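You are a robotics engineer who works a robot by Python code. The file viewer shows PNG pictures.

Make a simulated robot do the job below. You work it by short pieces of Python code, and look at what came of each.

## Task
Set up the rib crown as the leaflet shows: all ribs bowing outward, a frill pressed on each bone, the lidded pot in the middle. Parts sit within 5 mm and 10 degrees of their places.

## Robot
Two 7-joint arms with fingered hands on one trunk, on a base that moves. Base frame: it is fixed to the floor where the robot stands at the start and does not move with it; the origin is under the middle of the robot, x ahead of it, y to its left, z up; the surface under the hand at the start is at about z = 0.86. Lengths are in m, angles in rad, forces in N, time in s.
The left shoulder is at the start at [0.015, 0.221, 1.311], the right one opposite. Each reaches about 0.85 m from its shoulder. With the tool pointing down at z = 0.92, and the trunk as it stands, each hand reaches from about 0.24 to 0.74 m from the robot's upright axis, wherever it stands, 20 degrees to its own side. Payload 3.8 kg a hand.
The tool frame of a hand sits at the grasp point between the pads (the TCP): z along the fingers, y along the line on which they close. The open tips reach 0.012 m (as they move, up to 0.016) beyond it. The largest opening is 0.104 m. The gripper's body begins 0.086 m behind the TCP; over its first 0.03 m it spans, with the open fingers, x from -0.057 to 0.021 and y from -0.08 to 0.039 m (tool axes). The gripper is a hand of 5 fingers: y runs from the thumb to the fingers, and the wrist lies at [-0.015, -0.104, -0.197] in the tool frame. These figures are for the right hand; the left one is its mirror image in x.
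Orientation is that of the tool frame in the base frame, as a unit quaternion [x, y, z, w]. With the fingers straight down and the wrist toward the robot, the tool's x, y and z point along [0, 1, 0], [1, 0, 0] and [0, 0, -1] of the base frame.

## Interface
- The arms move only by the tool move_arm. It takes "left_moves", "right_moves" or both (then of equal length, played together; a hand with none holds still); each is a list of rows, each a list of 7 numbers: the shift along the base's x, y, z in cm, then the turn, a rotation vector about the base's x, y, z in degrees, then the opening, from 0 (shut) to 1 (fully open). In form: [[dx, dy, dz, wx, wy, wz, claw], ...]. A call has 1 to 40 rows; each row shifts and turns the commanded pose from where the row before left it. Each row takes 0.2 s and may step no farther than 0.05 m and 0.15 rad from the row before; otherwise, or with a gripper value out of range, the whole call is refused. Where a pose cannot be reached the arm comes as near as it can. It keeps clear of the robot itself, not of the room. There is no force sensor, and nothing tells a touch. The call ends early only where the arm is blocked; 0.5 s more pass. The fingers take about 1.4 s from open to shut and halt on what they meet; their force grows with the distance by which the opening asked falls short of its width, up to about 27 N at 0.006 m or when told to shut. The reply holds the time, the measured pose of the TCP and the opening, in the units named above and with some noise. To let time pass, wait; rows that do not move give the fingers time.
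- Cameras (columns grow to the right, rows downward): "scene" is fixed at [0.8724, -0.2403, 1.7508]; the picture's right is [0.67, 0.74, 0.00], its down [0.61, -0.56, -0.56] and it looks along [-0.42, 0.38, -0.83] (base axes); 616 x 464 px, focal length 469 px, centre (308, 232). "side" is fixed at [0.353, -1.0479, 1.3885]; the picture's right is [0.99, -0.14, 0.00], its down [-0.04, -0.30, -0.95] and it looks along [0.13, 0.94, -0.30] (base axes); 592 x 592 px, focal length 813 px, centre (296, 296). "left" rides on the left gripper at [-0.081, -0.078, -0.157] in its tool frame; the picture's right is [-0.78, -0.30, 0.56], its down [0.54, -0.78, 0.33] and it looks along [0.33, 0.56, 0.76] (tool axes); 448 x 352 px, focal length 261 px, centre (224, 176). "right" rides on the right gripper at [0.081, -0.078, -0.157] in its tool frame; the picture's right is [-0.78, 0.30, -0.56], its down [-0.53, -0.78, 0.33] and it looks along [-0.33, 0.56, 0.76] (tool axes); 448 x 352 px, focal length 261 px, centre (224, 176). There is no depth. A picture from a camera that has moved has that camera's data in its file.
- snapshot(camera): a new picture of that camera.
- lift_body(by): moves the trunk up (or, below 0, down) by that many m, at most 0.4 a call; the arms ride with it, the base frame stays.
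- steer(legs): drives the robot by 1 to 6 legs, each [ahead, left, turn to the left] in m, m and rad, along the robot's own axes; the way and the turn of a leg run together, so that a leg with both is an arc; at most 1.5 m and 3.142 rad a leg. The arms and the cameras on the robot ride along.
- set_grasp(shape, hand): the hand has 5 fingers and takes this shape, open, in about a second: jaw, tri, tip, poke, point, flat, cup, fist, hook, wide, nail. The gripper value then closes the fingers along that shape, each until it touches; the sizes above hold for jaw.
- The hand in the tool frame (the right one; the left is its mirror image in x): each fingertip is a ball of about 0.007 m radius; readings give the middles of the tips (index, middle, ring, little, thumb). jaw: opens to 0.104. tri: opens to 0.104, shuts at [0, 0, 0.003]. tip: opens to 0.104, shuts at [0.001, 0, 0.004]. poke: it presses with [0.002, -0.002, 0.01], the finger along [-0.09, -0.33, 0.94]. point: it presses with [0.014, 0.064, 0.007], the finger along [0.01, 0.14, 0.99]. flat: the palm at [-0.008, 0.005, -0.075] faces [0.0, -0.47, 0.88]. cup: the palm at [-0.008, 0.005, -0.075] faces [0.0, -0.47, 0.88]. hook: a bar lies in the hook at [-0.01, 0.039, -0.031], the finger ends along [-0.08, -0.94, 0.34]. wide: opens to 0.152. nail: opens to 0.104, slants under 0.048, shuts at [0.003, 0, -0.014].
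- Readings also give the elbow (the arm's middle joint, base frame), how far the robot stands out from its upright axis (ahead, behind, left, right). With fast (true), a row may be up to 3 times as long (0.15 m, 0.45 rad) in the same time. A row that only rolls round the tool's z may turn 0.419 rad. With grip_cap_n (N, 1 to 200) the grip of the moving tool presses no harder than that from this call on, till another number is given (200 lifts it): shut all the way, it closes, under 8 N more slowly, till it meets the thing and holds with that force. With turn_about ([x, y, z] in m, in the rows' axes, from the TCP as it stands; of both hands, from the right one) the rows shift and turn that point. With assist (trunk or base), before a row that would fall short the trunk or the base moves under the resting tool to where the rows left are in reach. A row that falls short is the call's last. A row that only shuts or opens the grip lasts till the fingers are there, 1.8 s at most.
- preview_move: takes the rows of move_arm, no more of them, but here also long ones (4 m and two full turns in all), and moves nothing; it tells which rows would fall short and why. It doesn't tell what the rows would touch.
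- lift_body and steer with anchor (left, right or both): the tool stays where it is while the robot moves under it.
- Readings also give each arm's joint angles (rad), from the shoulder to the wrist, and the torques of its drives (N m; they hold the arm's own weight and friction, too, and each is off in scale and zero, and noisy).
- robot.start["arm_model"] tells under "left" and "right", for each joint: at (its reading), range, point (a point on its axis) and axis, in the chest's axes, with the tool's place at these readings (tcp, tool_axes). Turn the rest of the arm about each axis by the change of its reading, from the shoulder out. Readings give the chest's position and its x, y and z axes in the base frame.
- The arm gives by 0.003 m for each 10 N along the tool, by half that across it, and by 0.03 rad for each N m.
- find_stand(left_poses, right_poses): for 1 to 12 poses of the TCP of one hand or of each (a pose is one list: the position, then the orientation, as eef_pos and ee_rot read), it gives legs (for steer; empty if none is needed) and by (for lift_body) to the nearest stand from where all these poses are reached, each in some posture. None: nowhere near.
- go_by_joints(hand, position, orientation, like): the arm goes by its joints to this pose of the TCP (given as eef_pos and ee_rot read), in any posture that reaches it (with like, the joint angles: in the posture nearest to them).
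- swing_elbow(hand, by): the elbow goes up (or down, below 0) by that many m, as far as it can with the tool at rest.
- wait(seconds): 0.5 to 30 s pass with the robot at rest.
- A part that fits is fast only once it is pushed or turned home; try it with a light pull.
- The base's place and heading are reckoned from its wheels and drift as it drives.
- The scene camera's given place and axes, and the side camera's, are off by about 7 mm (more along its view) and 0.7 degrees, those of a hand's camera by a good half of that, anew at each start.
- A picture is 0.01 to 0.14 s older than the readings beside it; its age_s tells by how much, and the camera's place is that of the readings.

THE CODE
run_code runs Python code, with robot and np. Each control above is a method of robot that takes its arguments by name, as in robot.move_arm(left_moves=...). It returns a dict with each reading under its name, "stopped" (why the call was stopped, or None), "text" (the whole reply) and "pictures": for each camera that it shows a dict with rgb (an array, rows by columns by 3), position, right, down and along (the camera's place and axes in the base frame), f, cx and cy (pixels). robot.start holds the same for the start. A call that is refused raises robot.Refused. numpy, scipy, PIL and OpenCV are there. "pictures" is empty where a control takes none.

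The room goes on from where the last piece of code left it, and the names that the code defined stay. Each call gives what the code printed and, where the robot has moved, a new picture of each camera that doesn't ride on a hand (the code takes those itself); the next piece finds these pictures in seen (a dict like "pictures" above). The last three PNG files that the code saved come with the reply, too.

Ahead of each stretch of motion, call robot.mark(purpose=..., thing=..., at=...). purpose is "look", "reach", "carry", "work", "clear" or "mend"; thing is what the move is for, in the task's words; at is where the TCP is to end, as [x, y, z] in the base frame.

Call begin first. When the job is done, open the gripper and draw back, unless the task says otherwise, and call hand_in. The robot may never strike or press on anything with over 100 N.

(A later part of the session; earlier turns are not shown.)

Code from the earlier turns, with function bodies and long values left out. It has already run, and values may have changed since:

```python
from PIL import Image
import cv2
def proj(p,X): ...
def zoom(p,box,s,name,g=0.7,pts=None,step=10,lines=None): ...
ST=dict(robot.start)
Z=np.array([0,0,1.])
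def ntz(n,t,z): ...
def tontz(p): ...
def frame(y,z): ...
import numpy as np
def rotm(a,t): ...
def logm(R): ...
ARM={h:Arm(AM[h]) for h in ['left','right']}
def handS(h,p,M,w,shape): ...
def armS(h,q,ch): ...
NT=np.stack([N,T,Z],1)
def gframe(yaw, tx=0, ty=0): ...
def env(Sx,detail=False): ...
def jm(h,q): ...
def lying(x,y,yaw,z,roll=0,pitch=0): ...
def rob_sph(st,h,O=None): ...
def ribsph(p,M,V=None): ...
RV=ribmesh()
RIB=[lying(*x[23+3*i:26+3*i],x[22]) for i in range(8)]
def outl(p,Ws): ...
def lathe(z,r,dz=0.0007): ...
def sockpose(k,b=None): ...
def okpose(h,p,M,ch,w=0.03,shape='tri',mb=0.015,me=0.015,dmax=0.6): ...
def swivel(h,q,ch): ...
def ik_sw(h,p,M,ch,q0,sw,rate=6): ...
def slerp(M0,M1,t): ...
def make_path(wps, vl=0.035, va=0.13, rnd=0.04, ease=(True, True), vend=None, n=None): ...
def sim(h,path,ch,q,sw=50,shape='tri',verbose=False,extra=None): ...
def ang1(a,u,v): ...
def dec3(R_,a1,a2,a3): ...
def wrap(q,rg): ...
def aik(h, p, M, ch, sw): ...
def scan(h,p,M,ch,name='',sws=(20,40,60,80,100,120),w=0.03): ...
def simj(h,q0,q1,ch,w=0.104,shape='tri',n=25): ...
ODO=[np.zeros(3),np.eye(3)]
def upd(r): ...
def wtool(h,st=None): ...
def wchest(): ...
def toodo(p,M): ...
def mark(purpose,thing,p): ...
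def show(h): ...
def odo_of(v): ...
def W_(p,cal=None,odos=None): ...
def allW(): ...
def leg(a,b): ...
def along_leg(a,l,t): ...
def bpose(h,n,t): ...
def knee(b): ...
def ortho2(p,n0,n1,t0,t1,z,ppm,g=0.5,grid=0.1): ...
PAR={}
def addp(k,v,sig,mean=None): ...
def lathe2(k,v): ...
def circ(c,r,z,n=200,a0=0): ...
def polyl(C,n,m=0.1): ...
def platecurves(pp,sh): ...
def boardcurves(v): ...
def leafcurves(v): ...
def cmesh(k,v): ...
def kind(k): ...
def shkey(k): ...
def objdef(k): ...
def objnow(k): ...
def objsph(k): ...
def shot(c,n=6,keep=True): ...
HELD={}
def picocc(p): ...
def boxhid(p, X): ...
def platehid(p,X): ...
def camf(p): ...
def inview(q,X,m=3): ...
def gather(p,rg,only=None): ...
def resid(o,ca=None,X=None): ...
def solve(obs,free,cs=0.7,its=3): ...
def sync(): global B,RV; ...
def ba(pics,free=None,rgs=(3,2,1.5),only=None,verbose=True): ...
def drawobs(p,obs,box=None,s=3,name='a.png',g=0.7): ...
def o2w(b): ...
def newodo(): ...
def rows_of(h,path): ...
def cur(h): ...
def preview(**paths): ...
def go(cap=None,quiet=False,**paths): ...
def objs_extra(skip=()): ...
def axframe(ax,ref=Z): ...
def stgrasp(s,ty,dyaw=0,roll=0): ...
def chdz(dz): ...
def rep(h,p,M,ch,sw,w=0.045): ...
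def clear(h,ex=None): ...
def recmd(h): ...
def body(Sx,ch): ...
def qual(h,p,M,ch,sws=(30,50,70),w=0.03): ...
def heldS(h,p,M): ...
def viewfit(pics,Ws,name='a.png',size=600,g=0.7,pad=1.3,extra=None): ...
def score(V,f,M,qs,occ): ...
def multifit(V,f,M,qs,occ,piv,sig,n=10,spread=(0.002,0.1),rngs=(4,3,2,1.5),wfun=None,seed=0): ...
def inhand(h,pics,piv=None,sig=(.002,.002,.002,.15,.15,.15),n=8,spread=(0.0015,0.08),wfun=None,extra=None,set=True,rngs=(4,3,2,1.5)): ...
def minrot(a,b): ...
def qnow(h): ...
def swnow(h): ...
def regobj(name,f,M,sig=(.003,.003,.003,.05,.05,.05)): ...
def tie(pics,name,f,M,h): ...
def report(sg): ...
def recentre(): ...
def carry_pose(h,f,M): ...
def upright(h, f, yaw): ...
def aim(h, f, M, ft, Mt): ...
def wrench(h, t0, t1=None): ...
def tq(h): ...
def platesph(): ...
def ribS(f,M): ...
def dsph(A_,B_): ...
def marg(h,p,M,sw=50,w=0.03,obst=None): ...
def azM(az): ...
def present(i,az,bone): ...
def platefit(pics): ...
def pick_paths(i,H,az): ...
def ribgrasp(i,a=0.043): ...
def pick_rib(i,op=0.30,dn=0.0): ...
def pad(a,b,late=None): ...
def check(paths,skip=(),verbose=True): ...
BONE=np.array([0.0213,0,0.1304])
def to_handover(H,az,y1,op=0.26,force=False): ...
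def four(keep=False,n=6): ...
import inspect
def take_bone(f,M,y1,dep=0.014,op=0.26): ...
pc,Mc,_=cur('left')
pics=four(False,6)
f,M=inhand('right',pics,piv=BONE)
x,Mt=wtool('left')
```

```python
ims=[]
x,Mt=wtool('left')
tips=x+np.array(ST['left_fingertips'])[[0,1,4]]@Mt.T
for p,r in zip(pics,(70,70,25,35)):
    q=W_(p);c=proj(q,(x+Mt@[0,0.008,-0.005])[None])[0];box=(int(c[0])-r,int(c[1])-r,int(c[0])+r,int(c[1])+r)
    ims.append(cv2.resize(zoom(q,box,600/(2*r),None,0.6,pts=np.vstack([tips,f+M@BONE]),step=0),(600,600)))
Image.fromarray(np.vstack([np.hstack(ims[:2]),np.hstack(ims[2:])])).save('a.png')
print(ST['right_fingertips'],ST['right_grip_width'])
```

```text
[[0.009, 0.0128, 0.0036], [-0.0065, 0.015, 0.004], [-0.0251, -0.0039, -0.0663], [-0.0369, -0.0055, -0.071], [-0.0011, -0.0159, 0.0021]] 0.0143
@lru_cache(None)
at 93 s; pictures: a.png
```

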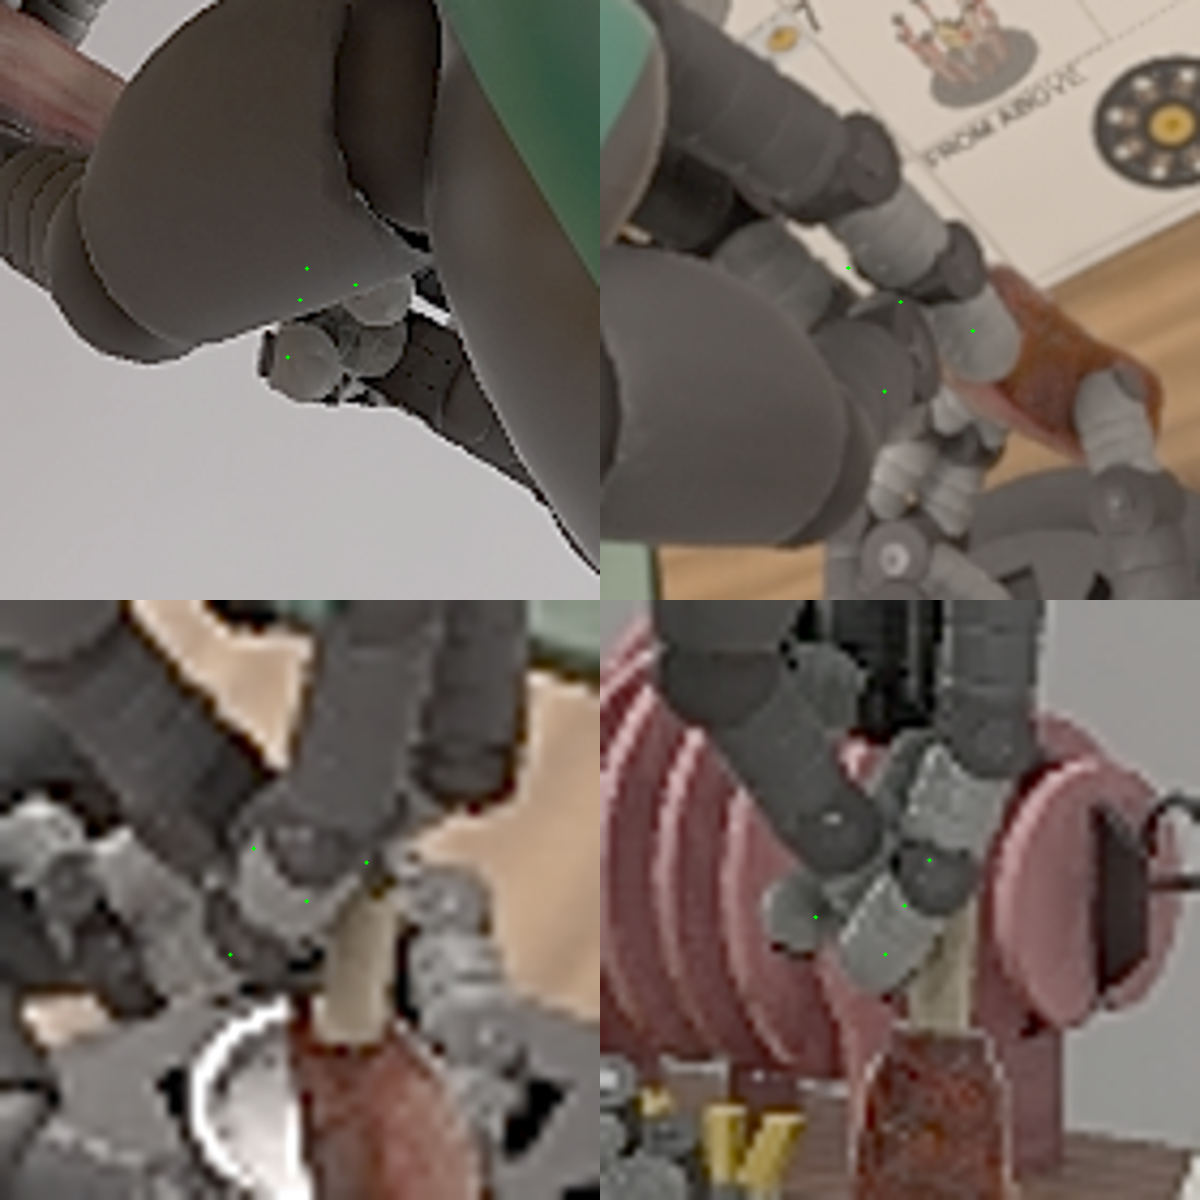

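```python
print(RV.shape)
for r in RV[::3]:
    c=r.mean(0);d=r-c;u=d[:,[0,2]];w_,v_=np.linalg.eigh(u.T@u);a=v_[:,1]*np.sign(v_[0,1])
    print(np.round(c*1000,1),'thick %.1f wide %.1f tilt %.1f'%(np.ptp(u@a)*1000,np.ptp(d[:,1])*1000,np.degrees(np.arctan2(-a[1],a[0]))))
print(np.round((RV[len(RV)//2]-RV[len(RV)//2].mean(0))*1000,1)[::2])
print(PAR['ribshape'])
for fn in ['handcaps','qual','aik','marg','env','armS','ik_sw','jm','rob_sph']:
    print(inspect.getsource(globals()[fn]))
print([ (j['range']) for j in robot.start['arm_model']['left']['joints']] if 'joints' in robot.start['arm_model']['left'] else robot.start['arm_model']['left'].keys())
```

```text
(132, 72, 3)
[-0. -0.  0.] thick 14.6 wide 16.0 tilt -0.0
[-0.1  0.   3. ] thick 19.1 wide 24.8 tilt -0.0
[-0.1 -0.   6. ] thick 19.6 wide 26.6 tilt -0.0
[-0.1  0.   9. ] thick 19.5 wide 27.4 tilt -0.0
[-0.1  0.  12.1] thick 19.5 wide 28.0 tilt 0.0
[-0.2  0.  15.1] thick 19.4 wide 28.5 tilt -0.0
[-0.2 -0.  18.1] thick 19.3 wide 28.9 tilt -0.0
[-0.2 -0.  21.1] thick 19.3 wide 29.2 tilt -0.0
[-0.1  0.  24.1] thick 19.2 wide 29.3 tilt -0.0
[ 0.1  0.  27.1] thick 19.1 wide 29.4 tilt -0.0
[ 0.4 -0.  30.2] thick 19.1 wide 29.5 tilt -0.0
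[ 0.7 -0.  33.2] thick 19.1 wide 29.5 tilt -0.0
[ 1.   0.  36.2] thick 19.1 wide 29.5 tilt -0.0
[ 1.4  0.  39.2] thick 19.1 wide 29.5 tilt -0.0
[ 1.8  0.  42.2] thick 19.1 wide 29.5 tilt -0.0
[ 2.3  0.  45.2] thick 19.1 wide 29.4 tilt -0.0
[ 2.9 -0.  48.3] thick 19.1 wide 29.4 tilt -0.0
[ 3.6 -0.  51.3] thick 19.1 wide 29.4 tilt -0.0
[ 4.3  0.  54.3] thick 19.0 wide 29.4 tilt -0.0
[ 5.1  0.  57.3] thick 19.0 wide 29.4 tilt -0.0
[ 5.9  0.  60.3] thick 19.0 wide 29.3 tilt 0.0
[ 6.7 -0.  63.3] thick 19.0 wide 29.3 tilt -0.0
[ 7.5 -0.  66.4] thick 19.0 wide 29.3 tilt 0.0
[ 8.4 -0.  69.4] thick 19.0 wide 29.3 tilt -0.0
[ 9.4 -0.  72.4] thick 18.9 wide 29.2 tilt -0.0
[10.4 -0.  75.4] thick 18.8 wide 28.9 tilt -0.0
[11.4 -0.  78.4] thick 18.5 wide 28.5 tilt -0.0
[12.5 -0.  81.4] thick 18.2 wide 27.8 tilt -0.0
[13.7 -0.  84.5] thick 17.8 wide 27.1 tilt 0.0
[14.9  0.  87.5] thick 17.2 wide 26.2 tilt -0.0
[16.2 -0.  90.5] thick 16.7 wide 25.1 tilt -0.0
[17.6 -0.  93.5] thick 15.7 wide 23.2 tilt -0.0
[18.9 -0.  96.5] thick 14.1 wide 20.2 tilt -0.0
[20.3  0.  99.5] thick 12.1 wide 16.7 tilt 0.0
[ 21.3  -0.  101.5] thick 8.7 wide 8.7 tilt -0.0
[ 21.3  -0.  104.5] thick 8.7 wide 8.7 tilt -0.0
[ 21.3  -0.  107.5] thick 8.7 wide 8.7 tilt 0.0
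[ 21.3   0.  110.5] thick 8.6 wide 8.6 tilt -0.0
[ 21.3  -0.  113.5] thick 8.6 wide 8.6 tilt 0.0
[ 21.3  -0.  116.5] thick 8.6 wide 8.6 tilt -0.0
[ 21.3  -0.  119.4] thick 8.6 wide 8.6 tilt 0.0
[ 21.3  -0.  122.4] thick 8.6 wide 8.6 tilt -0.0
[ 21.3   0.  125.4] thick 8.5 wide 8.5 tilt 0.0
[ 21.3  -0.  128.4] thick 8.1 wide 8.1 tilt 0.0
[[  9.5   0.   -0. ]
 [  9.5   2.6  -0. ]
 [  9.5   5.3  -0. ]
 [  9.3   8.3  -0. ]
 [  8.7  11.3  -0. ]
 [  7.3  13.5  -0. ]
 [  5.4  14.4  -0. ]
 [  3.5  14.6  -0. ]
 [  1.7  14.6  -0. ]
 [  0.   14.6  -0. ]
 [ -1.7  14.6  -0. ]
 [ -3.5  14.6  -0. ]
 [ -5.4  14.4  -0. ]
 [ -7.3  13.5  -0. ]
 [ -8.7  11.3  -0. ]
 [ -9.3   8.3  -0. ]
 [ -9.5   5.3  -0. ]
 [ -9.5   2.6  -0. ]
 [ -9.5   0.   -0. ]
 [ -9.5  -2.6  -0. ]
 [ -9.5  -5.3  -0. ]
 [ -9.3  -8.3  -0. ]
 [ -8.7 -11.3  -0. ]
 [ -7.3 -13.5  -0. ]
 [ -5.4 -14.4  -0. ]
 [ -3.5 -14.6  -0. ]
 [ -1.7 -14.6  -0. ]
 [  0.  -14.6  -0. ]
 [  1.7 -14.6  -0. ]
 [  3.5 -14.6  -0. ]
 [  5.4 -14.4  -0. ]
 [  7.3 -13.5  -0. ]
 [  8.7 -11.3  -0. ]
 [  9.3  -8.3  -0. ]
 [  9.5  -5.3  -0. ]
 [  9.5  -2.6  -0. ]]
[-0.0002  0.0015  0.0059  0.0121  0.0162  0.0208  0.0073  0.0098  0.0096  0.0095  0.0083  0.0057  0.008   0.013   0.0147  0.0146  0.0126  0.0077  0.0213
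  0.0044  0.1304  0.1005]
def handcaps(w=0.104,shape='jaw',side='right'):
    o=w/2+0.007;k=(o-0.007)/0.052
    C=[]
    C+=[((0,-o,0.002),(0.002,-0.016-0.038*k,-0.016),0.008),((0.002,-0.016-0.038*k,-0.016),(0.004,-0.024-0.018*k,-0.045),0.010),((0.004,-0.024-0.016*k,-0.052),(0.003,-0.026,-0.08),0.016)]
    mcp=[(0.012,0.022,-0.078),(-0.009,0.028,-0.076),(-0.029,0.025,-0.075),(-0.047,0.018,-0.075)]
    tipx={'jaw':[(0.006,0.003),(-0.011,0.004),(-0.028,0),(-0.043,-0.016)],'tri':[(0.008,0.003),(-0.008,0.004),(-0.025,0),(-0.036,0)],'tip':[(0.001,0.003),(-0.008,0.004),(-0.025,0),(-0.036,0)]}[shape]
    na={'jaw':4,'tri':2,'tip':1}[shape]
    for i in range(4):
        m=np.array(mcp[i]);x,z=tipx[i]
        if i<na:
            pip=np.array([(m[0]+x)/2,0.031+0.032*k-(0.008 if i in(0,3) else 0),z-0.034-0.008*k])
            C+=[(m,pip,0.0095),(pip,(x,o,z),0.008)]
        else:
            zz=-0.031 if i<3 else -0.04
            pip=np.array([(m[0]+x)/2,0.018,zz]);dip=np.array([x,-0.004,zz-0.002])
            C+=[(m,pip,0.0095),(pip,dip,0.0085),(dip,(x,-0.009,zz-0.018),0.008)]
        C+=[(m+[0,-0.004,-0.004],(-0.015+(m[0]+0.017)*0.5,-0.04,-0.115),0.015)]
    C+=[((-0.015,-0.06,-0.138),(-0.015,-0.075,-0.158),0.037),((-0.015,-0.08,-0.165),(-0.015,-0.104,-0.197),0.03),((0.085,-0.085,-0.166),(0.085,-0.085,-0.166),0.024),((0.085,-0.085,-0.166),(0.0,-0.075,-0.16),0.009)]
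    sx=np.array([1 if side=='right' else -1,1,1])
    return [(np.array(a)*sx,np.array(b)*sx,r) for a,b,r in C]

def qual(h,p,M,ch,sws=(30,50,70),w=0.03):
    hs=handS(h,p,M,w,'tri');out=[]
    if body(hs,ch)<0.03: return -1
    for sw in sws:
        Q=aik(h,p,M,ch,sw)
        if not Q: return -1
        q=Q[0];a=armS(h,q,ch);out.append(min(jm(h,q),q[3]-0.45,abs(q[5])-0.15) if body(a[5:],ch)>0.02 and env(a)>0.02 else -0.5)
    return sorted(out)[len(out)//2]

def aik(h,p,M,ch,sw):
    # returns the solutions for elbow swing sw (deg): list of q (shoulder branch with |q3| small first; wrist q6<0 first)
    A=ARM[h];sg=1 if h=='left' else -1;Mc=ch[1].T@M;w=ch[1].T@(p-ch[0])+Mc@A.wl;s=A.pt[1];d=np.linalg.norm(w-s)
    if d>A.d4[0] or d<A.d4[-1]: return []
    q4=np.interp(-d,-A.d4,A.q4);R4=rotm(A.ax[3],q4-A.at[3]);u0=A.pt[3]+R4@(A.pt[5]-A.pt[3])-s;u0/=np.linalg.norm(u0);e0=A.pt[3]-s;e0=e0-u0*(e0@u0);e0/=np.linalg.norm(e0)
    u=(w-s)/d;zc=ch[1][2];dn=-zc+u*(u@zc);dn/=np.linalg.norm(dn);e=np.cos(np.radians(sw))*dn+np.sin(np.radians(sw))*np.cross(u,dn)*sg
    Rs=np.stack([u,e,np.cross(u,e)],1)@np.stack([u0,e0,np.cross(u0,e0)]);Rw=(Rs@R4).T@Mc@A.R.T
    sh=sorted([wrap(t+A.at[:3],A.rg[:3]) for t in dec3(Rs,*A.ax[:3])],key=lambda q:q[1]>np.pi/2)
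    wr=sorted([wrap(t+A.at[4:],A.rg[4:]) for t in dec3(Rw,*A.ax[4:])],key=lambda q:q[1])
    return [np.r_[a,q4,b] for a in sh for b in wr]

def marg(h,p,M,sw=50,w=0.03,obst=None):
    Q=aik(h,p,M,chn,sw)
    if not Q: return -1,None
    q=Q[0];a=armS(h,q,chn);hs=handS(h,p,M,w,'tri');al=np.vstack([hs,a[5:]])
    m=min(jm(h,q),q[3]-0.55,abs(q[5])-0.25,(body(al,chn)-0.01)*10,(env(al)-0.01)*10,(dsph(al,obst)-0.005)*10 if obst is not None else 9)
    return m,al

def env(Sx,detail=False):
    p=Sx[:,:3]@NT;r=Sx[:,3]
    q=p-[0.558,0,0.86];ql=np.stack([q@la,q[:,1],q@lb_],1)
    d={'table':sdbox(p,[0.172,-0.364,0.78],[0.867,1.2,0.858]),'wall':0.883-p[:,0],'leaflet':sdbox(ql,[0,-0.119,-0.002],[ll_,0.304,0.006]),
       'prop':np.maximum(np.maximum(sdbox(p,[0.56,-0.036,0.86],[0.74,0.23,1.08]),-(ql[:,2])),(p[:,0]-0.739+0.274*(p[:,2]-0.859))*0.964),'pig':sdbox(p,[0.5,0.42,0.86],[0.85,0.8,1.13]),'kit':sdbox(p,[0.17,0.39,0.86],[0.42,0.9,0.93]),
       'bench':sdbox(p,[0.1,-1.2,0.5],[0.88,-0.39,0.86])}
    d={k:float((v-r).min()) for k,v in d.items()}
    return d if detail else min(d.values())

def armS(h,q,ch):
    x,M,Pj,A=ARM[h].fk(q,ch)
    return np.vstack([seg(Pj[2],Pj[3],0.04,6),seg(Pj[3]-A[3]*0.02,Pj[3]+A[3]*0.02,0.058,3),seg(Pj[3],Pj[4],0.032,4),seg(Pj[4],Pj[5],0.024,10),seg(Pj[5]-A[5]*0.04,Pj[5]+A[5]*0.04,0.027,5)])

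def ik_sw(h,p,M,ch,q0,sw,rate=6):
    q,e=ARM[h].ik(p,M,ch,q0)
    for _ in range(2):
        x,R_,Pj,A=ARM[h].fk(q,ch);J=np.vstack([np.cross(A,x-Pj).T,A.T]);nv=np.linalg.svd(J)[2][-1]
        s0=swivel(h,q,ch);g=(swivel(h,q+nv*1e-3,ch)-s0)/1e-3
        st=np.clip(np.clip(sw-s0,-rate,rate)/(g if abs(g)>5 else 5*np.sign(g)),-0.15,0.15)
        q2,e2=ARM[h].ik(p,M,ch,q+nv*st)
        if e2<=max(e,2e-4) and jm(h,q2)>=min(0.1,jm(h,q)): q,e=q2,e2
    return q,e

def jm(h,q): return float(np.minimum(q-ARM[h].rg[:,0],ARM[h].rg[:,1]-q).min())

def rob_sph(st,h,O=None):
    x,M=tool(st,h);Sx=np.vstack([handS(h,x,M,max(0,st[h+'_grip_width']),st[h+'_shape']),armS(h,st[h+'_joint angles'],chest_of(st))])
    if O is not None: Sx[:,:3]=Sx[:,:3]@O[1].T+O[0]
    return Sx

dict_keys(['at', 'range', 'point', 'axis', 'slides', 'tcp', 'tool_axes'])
at 93 s; pictures: none, as the robot has not moved
```

```python
chn=wchest()
def meatgrasp(f,M,rel,zg=0.081,tilt=20):
    c=f+M@[0.0123+(zg-0.081)*0.38,0,zg];t=np.radians(tilt);ax=M@[np.sin(t),0,np.cos(t)];nr=M@[np.cos(t),0,-np.sin(t)]
    return c+ax*0.004,frame(nr*(1 if rel==0 else -1),-ax)
def ribin(k):
    c,Ms=sockpose(k);return c-Z*0.022,Ms
def mdet(h,p,M,sw,w,obst=None):
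    Q=aik(h,p,M,chn,sw)
    if not Q: return -1,{}
    q=Q[0];a=armS(h,q,chn);hs=handS(h,p,M,w,'tri');al=np.vstack([hs,a[5:]])
    d=dict(jm=jm(h,q),q4=q[3]-0.55,q6=abs(q[5])-0.25,body=(body(al,chn)-0.01)*10,env=(env(al)-0.01)*10,ob=(dsph(al,obst)-0.003)*10 if obst is not None else 9)
    k=min(d,key=d.get);return d[k],(k,np.round(q,2))
for k in range(8):
    oth=np.vstack([ribS(*ribin(j)) for j in range(8) if j!=k and (k%2==0 or j%2==1)])
    for rel in(0,180):
        f_,M_=ribin(k);out=[]
        for sw in(30,50,70,90,110):
            r=[mdet('left',*meatgrasp(f_+Z*dz,M_,rel),sw,0.03,oth if dz==0 else None) for dz in(0,0.05)]
            m=min(r,key=lambda a:a[0]);out.append('%.2f%s'%(m[0],m[1][0] if m[1] else ''))
        print(k,k*45,rel,out)
print(ARM['left'].rg)
```

```text
0 0 0 ['0.21ob', '0.21ob', '0.21ob', '0.21ob', '0.21ob']
0 0 180 ['-1.00', '-1.00', '-1.00', '-1.00', '-1.00']
1 45 0 ['0.20jm', '0.29jm', '0.43jm', '0.61jm', '0.53jm']
1 45 180 ['-1.00', '-1.00', '-1.00', '-1.00', '-1.00']
2 90 0 ['-0.09jm', '0.01jm', '0.18jm', '0.21ob', '0.21ob']
2 90 180 ['0.07ob', '0.07ob', '0.07ob', '0.07ob', '0.05jm']
3 135 0 ['-0.29jm', '-0.14jm', '-0.05jm', '0.03jm', '0.05jm']
3 135 180 ['0.46jm', '0.46jm', '0.23q6', '-0.04q6', '-0.22q6']
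4 180 0 ['-0.23jm', '-0.02jm', '0.21ob', '0.21ob', '0.21ob']
4 180 180 ['0.07ob', '0.07ob', '0.07ob', '0.07ob', '0.07ob']
5 225 0 ['0.02jm', '0.22jm', '0.44jm', '0.59jm', '0.51jm']
5 225 180 ['0.00jm', '-0.10jm', '-0.11jm', '-0.01jm', '0.15jm']
6 270 0 ['0.21ob', '0.21ob', '0.21ob', '0.21ob', '0.21ob']
6 270 180 ['-0.29body', '-0.24jm', '-0.20jm', '-0.20jm', '-0.25jm']
7 315 0 ['0.31jm', '0.42jm', '0.48jm', '0.48jm', '0.42jm']
7 315 180 ['-1.00', '-1.00', '-1.00', '-1.00', '-1.00']
[[-1.1519  2.9671]
 [-0.4014  2.5656]
 [-2.5656  2.5656]
 [ 0.0349  2.5133]
 [-2.8623  2.8623]
 [-2.0071  2.0071]
 [-3.002   3.002 ]]
at 93 s; pictures: none, as the robot has not moved
```

```python
for k,rel in[(0,0),(1,0),(2,0),(2,180),(3,0),(3,180),(4,0),(4,180),(5,0),(6,0),(7,0)]:
    f_,M_=ribin(k)
    for sw in(50,80):
        print(k,rel,sw,mdet('left',*meatgrasp(f_+Z*0.03,M_,rel),sw,0.03))
# nominal in-hand pose for the right hand
def held_nom(i):
    c,Mg=ribgrasp(i);f_,M_=RIB[i];return('rib',Mg.T@(f_-c),Mg.T@M_)
def hpose(H,az,tl,tt=0): 
    Mr=azM(az)@rotm([0,1,0],np.radians(tl))@rotm([1,0,0],np.radians(tt));return ntz(*H)-Mr@[0.0123,0,0.081],Mr
import itertools,time
def ho_eval(hd,H,az,tl,tt,rel,swr=(40,60,80),swl=(50,70,90)):
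    f_,Mr=hpose(H,az,tl,tt);Mt=Mr@hd[2].T;pr=f_-Mt@hd[1]
    R_=[marg('right',pr,Mt,s,0.02) for s in swr];mr=sorted(r[0] for r in R_)[1]
    if mr<0: return mr,-1,-1
    pl,Ml=meatgrasp(f_,Mr,rel);L_=[marg('left',pl,Ml,s,0.035) for s in swl];ml=sorted(r[0] for r in L_)[1]
    if ml<0: return mr,ml,-1
    return mr,ml,dsph(R_[1][1],L_[1][1]) if R_[1][1] is not None and L_[1][1] is not None else -1
t0=time.time()
for nm,i in(('normal',6),('rib1',1)):
    hd=held_nom(i)
    for rel in(0,180):
        res=[]
        for az in range(0,360,15):
            for tl in(-40,-20,0):
                for tt in(-20,0,20):
                    H=(0.40,-0.03,1.11);r=ho_eval(hd,H,az,tl,tt,rel)
                    if r[1]>0: res.append((round(min(r[0],r[1]),2),az,tl,tt,round(r[0],2),round(r[1],2),round(r[2],3)))
        res.sort(reverse=True);print(nm,rel,len(res),res[:14])
print(time.time()-t0)
```

```text
0 0 50 (0.4986257011172102, ('jm', array([ 0.96,  0.1 , -1.07,  1.23,  0.69, -1.45,  0.57])))
0 0 80 (0.5843677143050257, ('jm', array([ 1.27,  0.18, -1.53,  1.23,  1.09, -1.23,  0.76])))
1 0 50 (0.3325649961386534, ('jm', array([ 0.9 ,  0.22, -1.03,  1.39,  0.56, -1.67,  1.33])))
1 0 80 (0.5517870216483003, ('jm', array([ 1.25,  0.32, -1.52,  1.39,  0.98, -1.46,  1.55])))
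2 0 50 (0.05469830738270165, ('jm', array([ 0.83,  0.31, -1.03,  1.58,  0.6 , -1.95,  2.14])))
2 0 80 (0.3130385375783922, ('jm', array([ 1.23,  0.43, -1.52,  1.58,  1.05, -1.69,  2.39])))
2 180 50 (0.5267803312086234, ('jm', array([ 0.78,  0.43, -0.8 ,  1.16,  1.78, -1.48, -1.52])))
2 180 80 (0.6024467185126814, ('jm', array([ 1.08,  0.57, -1.38,  1.16,  2.26, -1.24, -1.64])))
3 0 50 (-0.09764771784601667, ('jm', array([ 0.8 ,  0.33, -1.07,  1.7 ,  0.84, -2.1 ,  3.1 ])))
3 0 80 (0.011276805743730023, ('jm', array([ 1.23,  0.44, -1.55,  1.7 ,  1.28, -1.78, -2.99])))
3 180 50 (0.5061429393064354, ('jm', array([ 0.18,  0.74, -0.58,  2.01,  1.2 , -0.79, -0.6 ])))
3 180 80 (np.float64(0.14398752674943083), ('q6', array([ 0.76,  1.02, -1.29,  2.01,  1.34, -0.39, -0.38])))
4 0 50 (0.013742462765300001, ('jm', array([ 0.82,  0.26, -1.13,  1.68,  1.09, -1.99, -2.24])))
4 0 80 (0.36691066863916855, ('jm', array([ 1.24,  0.35, -1.58,  1.68,  1.49, -1.64, -2.13])))
4 180 50 (0.24075126224890964, ('jm', array([ 0.46,  0.72, -1.29,  2.27, -0.27, -1.18,  1.18])))
4 180 80 (0.24075126224890964, ('jm', array([ 1.12,  0.71, -1.91,  2.27, -0.15, -1.28,  1.65])))
5 0 50 (0.25563226951680496, ('jm', array([ 0.88,  0.14, -1.16,  1.54,  1.15, -1.75, -1.47])))
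5 0 80 (0.5893347464669958, ('jm', array([ 1.25,  0.22, -1.59,  1.54,  1.55, -1.42, -1.4 ])))
6 0 50 (0.4496641316191346, ('jm', array([ 0.93,  0.05, -1.15,  1.34,  1.07, -1.53, -0.81])))
6 0 80 (0.5217493432227358, ('jm', array([ 1.27,  0.12, -1.57,  1.34,  1.48, -1.24, -0.72])))
7 0 50 (0.4290986072531729, ('jm', array([ 0.97,  0.03, -1.11,  1.21,  0.89, -1.4 , -0.15])))
7 0 80 (0.5041487358732786, ('jm', array([ 1.27,  0.1 , -1.55,  1.21,  1.3 , -1.16, -0.01])))
normal 0 65 [(0.44, 240, -20, 20, 0.44, 0.49, 0.021), (0.42, 330, -40, 20, 0.42, 0.5, 0.021), (0.38, 255, -20, 20, 0.38, 0.55, 0.021), (0.37, 315, -40, 20, 0.37, 0.6, 0.021), (0.36, 0, -40, 0, 0.36, 0.46, 0.021), (0.33, 270, 0, 20, 0.33, 0.36, 0.021), (0.33, 255, 0, 20, 0.33, 0.39, 0.021), (0.33, 240, 0, 20, 0.33, 0.4, 0.021), (0.32, 300, -40, 20, 0.32, np.float64(0.55), 0.021), (0.31, 330, 0, -20, 0.31, 0.35, 0.021), (0.31, 330, -20, 20, 0.31, 0.35, 0.021), (0.3, 315, -20, 20, 0.3, 0.45, 0.021), (0.27, 315, -20, -20, 0.27, 0.52, 0.021), (np.float64(0.26), 285, -20, 20, np.float64(0.26), 0.56, 0.021)]
normal 180 15 [(0.23, 240, -40, 20, 0.26, 0.23, 0.014), (0.23, 225, -40, 20, 0.23, 0.33, 0.014), (0.17, 225, -20, 20, 0.24, 0.17, 0.014), (0.15, 15, -40, -20, 0.15, 0.21, 0.014), (0.14, 255, -40, 20, 0.21, 0.14, 0.014), (0.14, 240, -40, 0, 0.21, 0.14, 0.014), (0.1, 30, -40, -20, 0.1, 0.26, 0.014), (0.09, 255, -40, 0, 0.11, 0.09, 0.014), (0.07, 225, -20, 0, 0.07, 0.08, 0.014), (0.05, 270, -40, 0, 0.07, 0.05, 0.014), (0.05, 225, 0, 20, 0.18, 0.05, 0.014), (0.04, 240, -20, 20, 0.44, 0.04, 0.014), (0.03, 285, -40, 0, 0.11, 0.03, 0.014), (0.01, 300, -40, 0, 0.09, 0.01, 0.014)]
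rib1 0 61 [(0.48, 30, 0, -20, 0.66, 0.48, 0.012), (0.48, 30, -20, -20, np.float64(0.57), 0.48, 0.012), (0.47, 330, -40, 20, 0.47, 0.5, 0.012), (0.45, 315, -20, 20, 0.47, 0.45, 0.012), (0.45, 45, 0, -20, 0.6, 0.45, 0.012), (0.41, 315, -40, 20, 0.41, 0.6, 0.012), (np.float64(0.4), 15, 0, -20, np.float64(0.4), 0.49, 0.012), (0.35, 330, -20, 20, 0.54, 0.35, 0.012), (0.35, 60, 0, -20, 0.42, 0.35, 0.012), (np.float64(0.32), 330, -40, 0, np.float64(0.32), 0.62, 0.012), (0.31, 45, -20, -20, 0.54, 0.31, 0.012), (0.29, 345, -40, 0, 0.29, 0.6, 0.012), (0.28, 300, -20, 20, 0.28, 0.52, 0.012), (np.float64(0.28), 0, -20, 0, np.float64(0.28), 0.39, 0.012)]
rib1 180 18 [(0.4, 60, -20, -20, 0.44, 0.4, 0.014), (0.34, 60, 0, -20, 0.42, 0.34, 0.014), (0.31, 75, 0, -20, 0.31, 0.49, 0.014), (0.28, 60, -40, -20, 0.28, 0.32, 0.014), (0.27, 45, -20, -20, 0.54, 0.27, 0.014), (0.27, 45, -40, -20, 0.27, 0.3, 0.014), (0.23, 30, -40, -20, 0.23, 0.26, 0.014), (0.22, 75, -20, -20, 0.22, 0.48, 0.014), (0.16, 75, 0, 0, 0.16, np.float64(0.34), 0.014), (0.14, 0, -40, -20, np.float64(0.16), 0.14, 0.014), (0.13, 60, -20, 0, 0.27, 0.13, 0.014), (0.12, 75, -40, -20, 0.12, 0.33, 0.014), (0.12, 15, -40, -20, 0.12, 0.21, 0.014), (np.float64(0.09), 60, -40, 0, np.float64(0.09), 0.09, 0.014)]
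10.04576301574707
at 93 s; pictures: none, as the robot has not moved
```

```python
HELD['right']=('rib',np.array([0.0424,-0.0057,0.0044]),np.array([[-0.1646,-0.0007,-0.9864],[-0.9843,-0.0651,0.1643],[-0.0644,0.9979,0.01]]))
U_,_,Vt_=np.linalg.svd(HELD['right'][2]);HELD['right']=('rib',HELD['right'][1],U_@Vt_)
def heldpose(h):
    x,Mt=wtool(h);return x+Mt@HELD[h][1],Mt@HELD[h][2]
f,M=heldpose('right')
OPL=0.42
def pregrasp(f,M,rel,back=0.072):
    c,Mg=meatgrasp(f,M,rel);nr=Mg[:,1]*(1 if rel==0 else -1);return c-Mg[:,2]*back-nr*0.008,Mg
def ribfine(f,M):
    # surface points of the rib
    W=(f+RV[::3,::4]@M.T).reshape(-1,3);return np.c_[W,np.zeros(len(W))]
pg,Mg=pregrasp(f,M,0);xl,Ml,_=cur('left')
print(tontz(pg),np.degrees(logm(Mg@Ml.T))@NT)
up=xl+Z*0.032
pL=make_path([(xl,Ml,0),(xl+Z*0.02,Ml,0.0),(up+Z*0.008,slerp(Ml,Mg,0.1),0.2),(pg+Z*0.012,slerp(Ml,Mg,0.6),OPL),(pg,Mg,OPL)],vl=0.02,va=0.14,rnd=0.006)
print(check({'left':pL}))
print(np.round([dsph(handS('left',p,M_,o*.104,'tri'),ribfine(f,M)) for p,M_,o in pL],3))
c,Mg=meatgrasp(f,M,0)
for o in(0.42,0.3,0.2): print(o,[round(dsph(handS('left',pg+(c-pg)*s,Mg,o*.104,'tri'),ribfine(f,M)),4) for s in np.linspace(0,1,8)])
print('to right hand',dsph(handS('left',c,Mg,OPL*.104,'tri'),rob_sph(ST,'right',ODO)))
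```

```text
[ 0.417  -0.0235  1.1934] [  21.2206   12.0086 -123.6573]
left 20 {'jm': (0.039, 19)} [ 1.59 -0.36 -1.26  0.71  1.64 -1.7  -1.36] 74
  hands apart min 0.043 at 0
True
[-0.003  0.002  0.015  0.023  0.024  0.025  0.026  0.027  0.029  0.03   0.032  0.033  0.032  0.031  0.03   0.029  0.028  0.027  0.027  0.027]
0.42 [0.0268, 0.0219, 0.0163, 0.0142, 0.0133, 0.0116, 0.0118, 0.0059]
0.3 [0.0224, 0.0165, 0.0101, 0.0078, 0.0079, 0.0056, 0.0054, 0.0041]
0.2 [0.0196, 0.0127, 0.0057, 0.003, 0.0043, 0.0008, 0.0007, 0.0012]
to right hand 0.022344578387169696
at 93 s; pictures: scene, side
```

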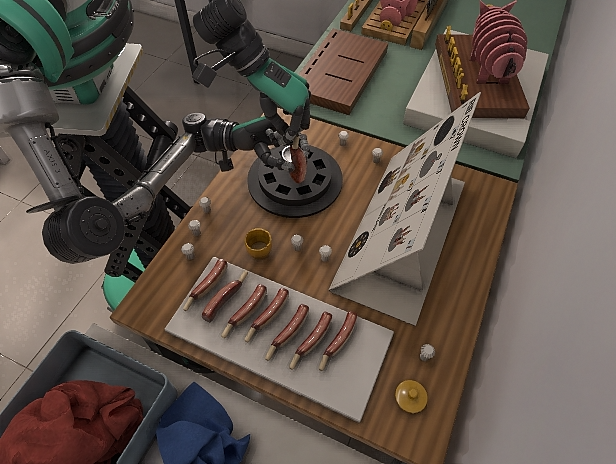

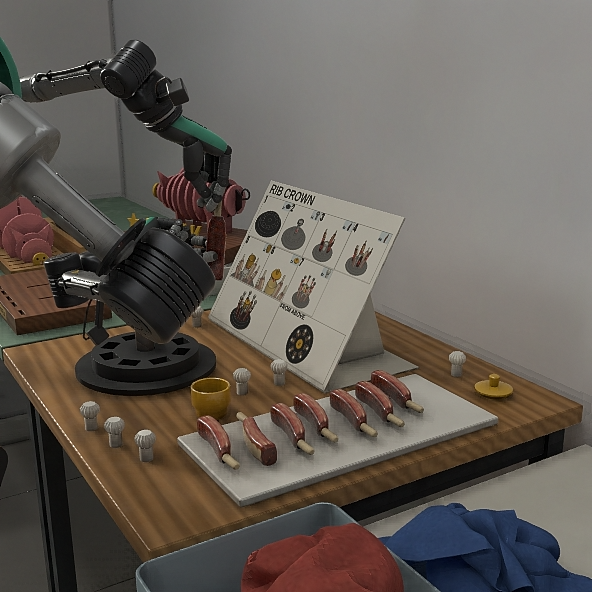

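```python
CROWN=np.vstack([ribS(*ribin(j)) for j in range(8)]+[objsph(('stand',3)),objsph(('pot',0))])
def ho_eval(hd,H,az,tl,tt,rel,swr=(45,60,75),swl=(55,70,85)):
    f_,Mr=hpose(H,az,tl,tt);Mt=Mr@hd[2].T;pr=f_-Mt@hd[1]
    r1=marg('right',pr,Mt,swr[1],0.02,CROWN)
    if r1[0]<0.15: return r1[0],-1,-1
    pl,Ml=meatgrasp(f_,Mr,rel);pg,_=pregrasp(f_,Mr,rel)
    l1=marg('left',pl,Ml,swl[1],0.04);l2=marg('left',pg,Ml,swl[1],0.04)
    if min(l1[0],l2[0])<0.15: return r1[0],min(l1[0],l2[0]),-1
    if dsph(ribS(f_,Mr),CROWN)<0.015: return -1,-1,-1
    mr=np.mean([r1[0]]+[marg('right',pr,Mt,s,0.02,CROWN)[0] for s in swr[::2]]);ml=min(np.mean([l[0]]+[marg('left',p,Ml,s,0.04)[0] for s in swl[::2]]) for l,p in((l1,pl),(l2,pg)))
    return mr,ml,dsph(r1[1],l1[1])
t0=time.time();hd=held_nom(6);res=[]
for H in itertools.product((0.36,0.39,0.42),(-0.04,-0.01,0.02),(1.09,1.115)):
    for az in (225,240,255,270,285):
        for tl in(-20,-10,0):
            for tt in(0,10,20):
                r=ho_eval(hd,H,az,tl,tt,0)
                if r[2]>0.01: res.append((round(float(min(r[0],r[1])),2),H,az,tl,tt,round(float(r[0]),2),round(float(r[1]),2)))
res.sort(reverse=True);print(len(res),time.time()-t0)
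for r in res[:25]: print(r)
```

```text
375 16.08087921142578
(0.43, (0.39, -0.04, 1.115), 255, -10, 20, 0.43, 0.45)
(0.42, (0.39, -0.04, 1.09), 255, -20, 20, 0.42, 0.53)
(0.39, (0.42, -0.04, 1.115), 255, -10, 20, 0.39, 0.39)
(0.39, (0.42, -0.04, 1.115), 255, -20, 20, 0.39, 0.46)
(0.39, (0.39, -0.04, 1.115), 240, -20, 20, 0.39, 0.47)
(0.39, (0.36, -0.01, 1.115), 270, -10, 20, 0.39, 0.57)
(0.38, (0.36, -0.01, 1.115), 270, 0, 20, 0.38, 0.41)
(0.38, (0.36, -0.04, 1.115), 255, 0, 20, 0.38, 0.39)
(0.38, (0.36, -0.04, 1.115), 255, -10, 20, 0.38, 0.51)
(0.38, (0.36, -0.04, 1.09), 255, -20, 20, 0.38, 0.58)
(0.36, (0.42, -0.04, 1.115), 240, -20, 20, 0.36, 0.39)
(0.36, (0.42, -0.04, 1.09), 255, -20, 20, 0.36, 0.46)
(0.36, (0.39, -0.04, 1.115), 270, -10, 20, 0.36, 0.44)
(0.36, (0.36, -0.01, 1.115), 255, 0, 10, 0.37, 0.36)
(0.35, (0.39, 0.02, 1.115), 270, -10, 10, 0.35, 0.52)
(0.35, (0.39, -0.01, 1.115), 255, -10, 10, 0.35, 0.43)
(0.35, (0.39, -0.04, 1.115), 255, 0, 20, 0.36, 0.35)
(0.35, (0.39, -0.04, 1.09), 255, -10, 10, 0.35, 0.35)
(0.35, (0.36, -0.04, 1.115), 270, -10, 20, 0.35, 0.48)
(0.35, (0.36, -0.04, 1.09), 255, -10, 10, 0.35, 0.42)
(0.35, (0.36, -0.04, 1.09), 240, -20, 20, 0.35, 0.54)
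(0.34, (0.42, -0.04, 1.09), 255, -20, 10, 0.37, 0.34)
(0.34, (0.39, 0.02, 1.115), 270, 0, 10, 0.34, 0.38)
(0.34, (0.39, -0.01, 1.115), 270, -10, 20, 0.34, 0.53)
(0.34, (0.39, -0.04, 1.115), 255, -20, 20, 0.34, 0.53)
at 93 s; pictures: none, as the robot has not moved
```

```python
HO=((0.39,-0.035,1.11),255,-14,18)
f_,Mr=hpose(*HO);pp,Mp=carry_pose('right',f_,Mr);pg,Mg=pregrasp(f_,Mr,0)
xr,MR,_=cur('right')
pL=make_path([(xl,Ml,0),(xl+Z*0.02,Ml,0.0),(xl+Z*0.042,slerp(Ml,Mg,0.1),0.2),(pg*0.7+xl*0.3+Z*0.022,slerp(Ml,Mg,0.6),OPL),(pg,Mg,OPL)],vl=0.02,va=0.14,rnd=0.006)
pR=[(xr,MR,0)]*4+make_path([(xr,MR,0),(pp,Mp,0)],n=len(pL)-6)
ok=check({'left':pL,'right':pR});pL,pR=pad(pL,pR)
def ribclear(pL,pR):
    return np.round([dsph(handS('left',p,M_,o*.104,'tri'),ribfine(r+Rr@HELD['right'][1],Rr@HELD['right'][2])) for(p,M_,o),(r,Rr,_) in zip(pL,pR)],3)
d=ribclear(pL,pR);print(d)
if ok and d[2:].min()>0.012:
    mark('mend','rib',pg);go(left=pL,right=pR)
    pics=four(False,6);f,M=inhand('right',pics,piv=[0.002,0,0.043]);viewfit(pics,[f+RV@M.T],'a.png',size=500)
    print(ST['right_fingertips'],ST['left_fingertips'])
```

```text
left 17 {'jm': (0.384, 1)} [ 1.43  0.14 -1.31  1.58  1.58 -1.21 -0.8 ] 75
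right 15 {'parts': (0.026, 14), 'jm': (0.382, 14)} [ 0.56  1.07 -1.61  2.13 -1.35 -1.26  0.28] 83
  held clear [0.127 0.127 0.126 0.123 0.116 0.109 0.105 0.104]
  hands apart min 0.002 at 1
[-0.005  0.005  0.023  0.028  0.027  0.027  0.028  0.029  0.031  0.033  0.032  0.03   0.029  0.027  0.027  0.027  0.027]
left t 96.5 ntz [ 0.3668 -0.0302  1.1814] w 0.0422 q [ 1.42  0.14 -1.3   1.6   1.56 -1.21 -0.79] sw 74 chest z 1.3461
   err mm [-0.9 -0.3 -1.5] deg [-0.   -0.04  0.26]
right t 96.5 ntz [ 0.3976 -0.0342  1.0727] w 0.0147 q [ 0.54  1.07 -1.59  2.13 -1.35 -1.25  0.27] sw 82 chest z 1.3461
   err mm [0.2 1.6 2. ] deg [ 0.01 -0.19 -0.03]
in right origin [42.1 -7.8  5.2] axis [-0.979  0.201  0.038] [('right', 127, 0.45), ('left', 83, 0.45), ('scene', 122, 0.31), ('side', 6, 0.63)] [0.2 0.1 0.2] [0.3 0.2 0.7] [0.63, 0.63, 0.63, 0.63, 0.62]
[[0.0096, 0.0135, 0.0052], [-0.0087, 0.0148, 0.004], [-0.0251, -0.0039, -0.0663], [-0.0369, -0.0055, -0.071], [-0.0011, -0.0159, 0.0021]] [[-0.0089, 0.0283, 0.0042], [0.009, 0.0287, 0.005], [0.0253, -0.0067, -0.0565], [0.0371, -0.0081, -0.0621], [0.0005, -0.0303, 0.0028]]
at 97 s; pictures: scene, side, a.png
```

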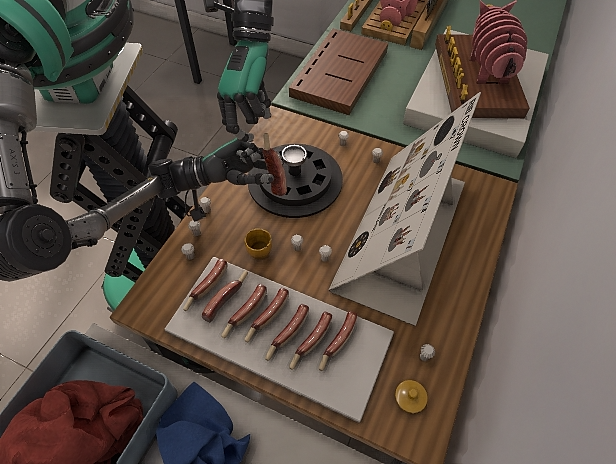

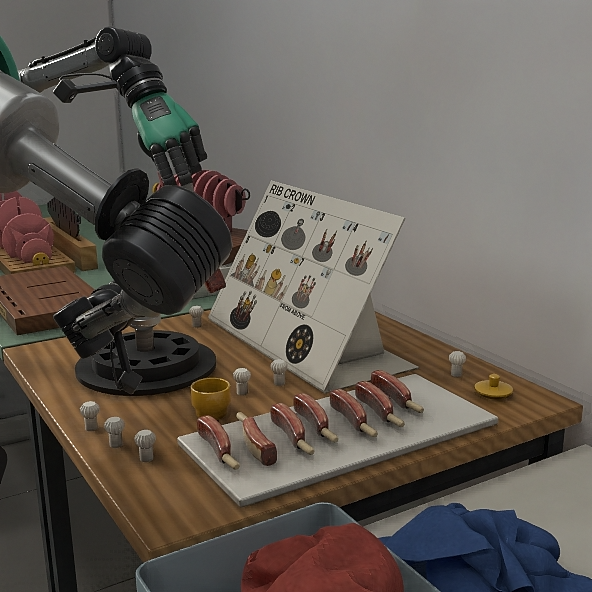

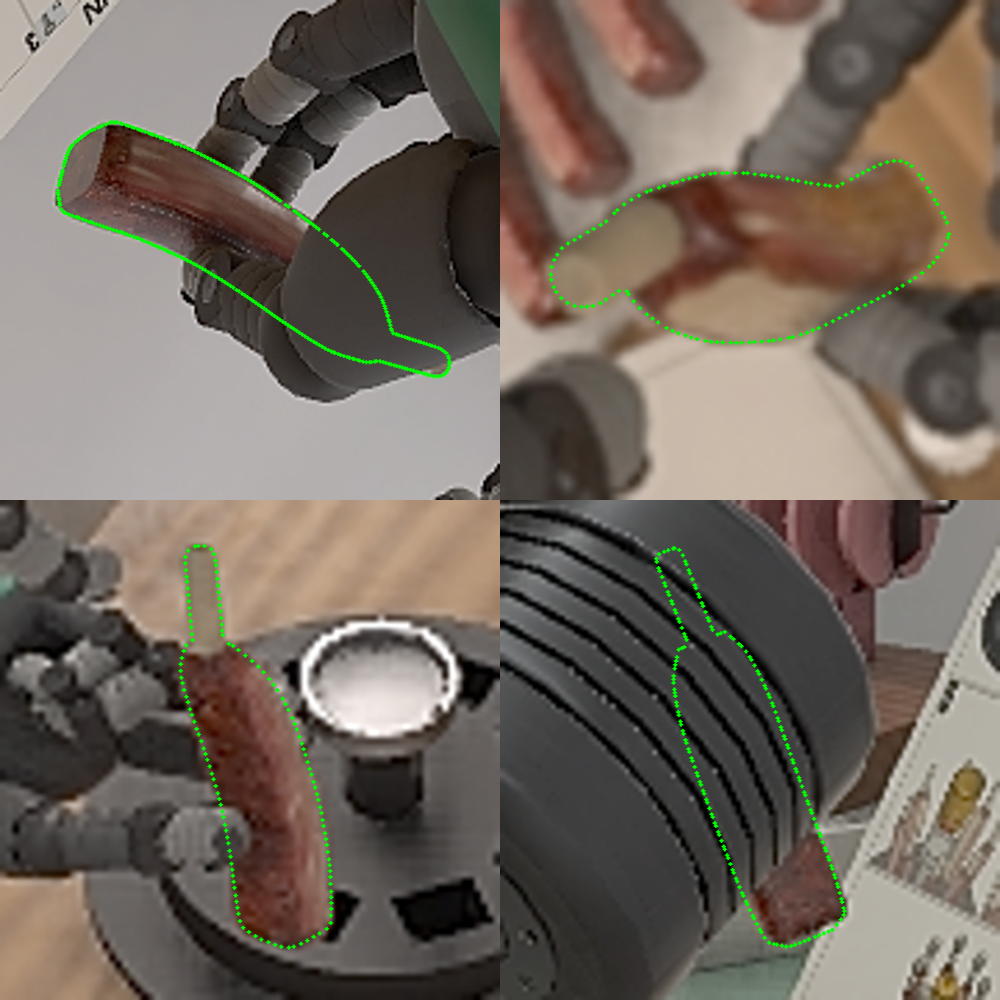

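```python
def approach_meat(f,M,rel,purpose='reach'):
    c,Mg=meatgrasp(f,M,rel);nr=Mg[:,1]*(1 if rel==0 else -1);recmd('left')
    p=make_path([cur('left'),(c-Mg[:,2]*0.03-nr*0.004,Mg,OPL),(c,Mg,0.37)],vl=0.025,rnd=0.012)
    d=np.round([dsph(handS('left',a,b,o*.104,'tri'),ribfine(f,M)) for a,b,o in p],4);print(d,'right',dsph(handS('left',c,Mg,0.04,'tri'),rob_sph(ST,'right',ODO)))
    assert d.min()>0.002
    mark(purpose,'rib',c);go(left=p)
def gpoint(f,M):
    x,Mt=wtool('left');return np.round(Mt.T@(f+M@[0.0123,0,0.081]-x)*1000,1)
approach_meat(f,M,0)
pics=four(False,6);f,M=inhand('right',pics,piv=[0.002,0,0.043]);viewfit(pics,[f+RV@M.T],'a.png',size=500)
print('grasp point in left tool',gpoint(f,M))
```

```text
[0.0193 0.0129 0.0114 0.0095 0.0072 0.0051] right 0.02286038144574338
left t 98.1 ntz [ 0.391  -0.0329  1.118 ] w 0.039 q [ 1.31  0.1  -1.35  1.44  1.57 -1.14 -0.97] sw 72 chest z 1.3477
   err mm [-0.8 -0.2  1.3] deg [-0.12  0.08  0.01]
in right origin [42.2 -8.   5.5] axis [-0.977  0.213  0.023] [('right', 124, 0.24), ('left', 66, 0.42), ('scene', 58, 0.17), ('side', 6, 0.48)] [0.2 0.1 0.2] [0.3 0.4 0.7] [0.65, 0.65, 0.65, 0.65, 0.65]
grasp point in left tool [-0.5 -0.9  5.9]
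at 98 s; pictures: scene, side, a.png
```

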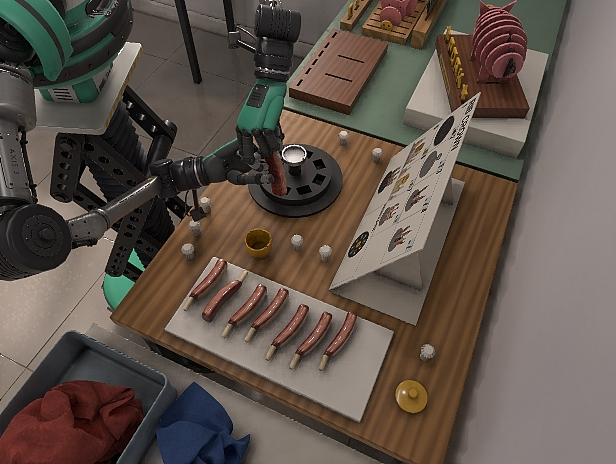

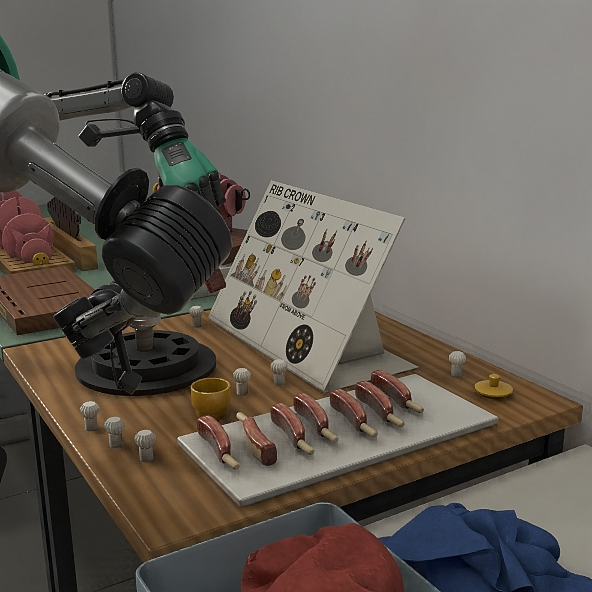

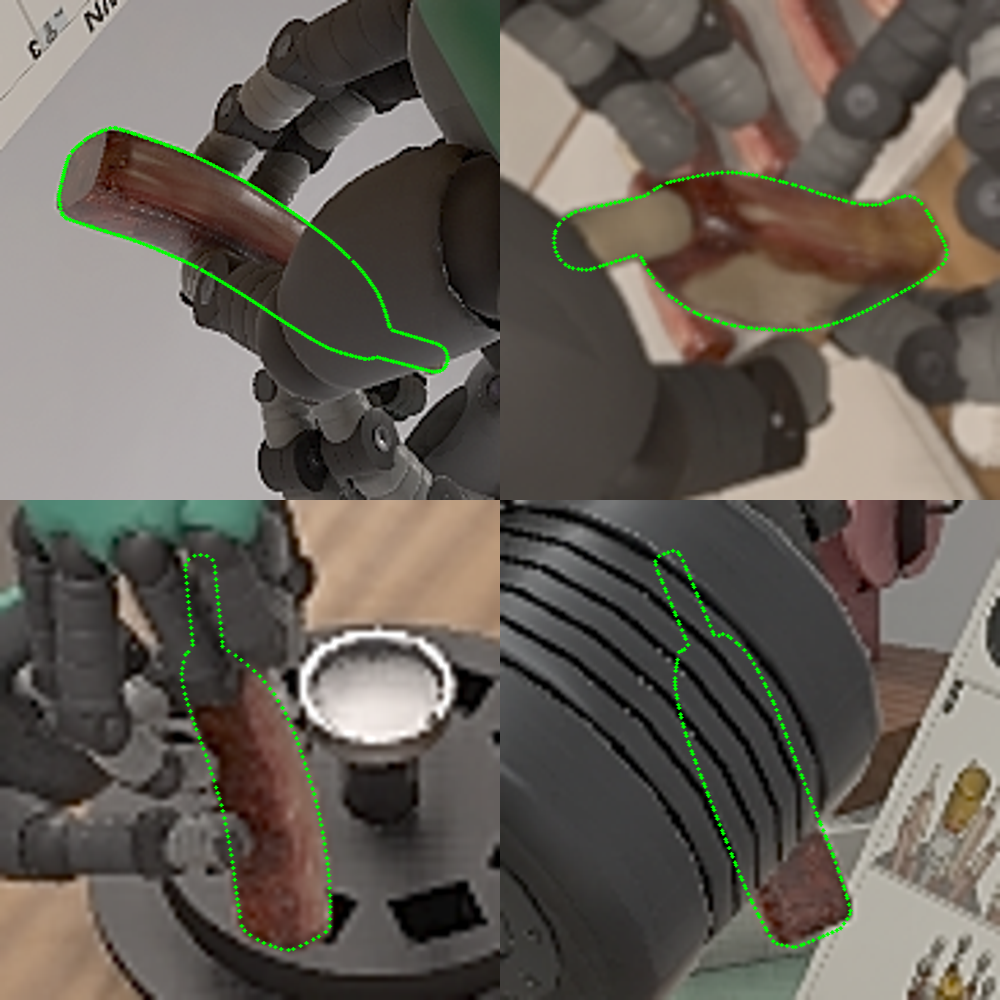

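```python
pc,Mc,_=cur('left');pc=pc+Mc[:,2]*0.003
go(left=[(pc,Mc,0.27),(pc,Mc,0.09)],cap=200)
print(ST['left_fingertips'],ST['right_fingertips'])
pics=four(False,6);f,M=inhand('right',pics,piv=[0.002,0,0.043]);viewfit(pics,[f+RV@M.T],'a.png',size=500)
print('grasp point in left tool',gpoint(f,M))
```

```text
left t 99.3 ntz [ 0.391  -0.0316  1.1151] w 0.0151 q [ 1.31  0.1  -1.35  1.44  1.56 -1.13 -0.98] sw 72 chest z 1.3477
   err mm [-1.7  1.1  1.2] deg [-0.21 -0.13  0.11]
[[-0.0087, 0.0136, 0.0025], [0.0085, 0.0144, 0.0026], [0.0252, -0.0071, -0.06], [0.0368, -0.0083, -0.0659], [-0.0001, -0.0137, 0.0011]] [[0.0096, 0.0135, 0.0052], [-0.0078, 0.0141, 0.0043], [-0.0251, -0.0039, -0.0663], [-0.0369, -0.0055, -0.071], [0.0005, -0.0153, 0.002]]
in right origin [43.  -8.6  5.2] axis [-0.975  0.222  0.018] [('right', 127, 0.3), ('left', 52, 0.51), ('scene', 60, 0.27), ('side', 7, 0.5)] [0.2 0.1 0.2] [0.3 0.4 0.7] [0.65, 0.64, 0.64, 0.64, 0.64]
grasp point in left tool [0.4 0.2 3.5]
at 99 s; pictures: scene, side, a.png
```

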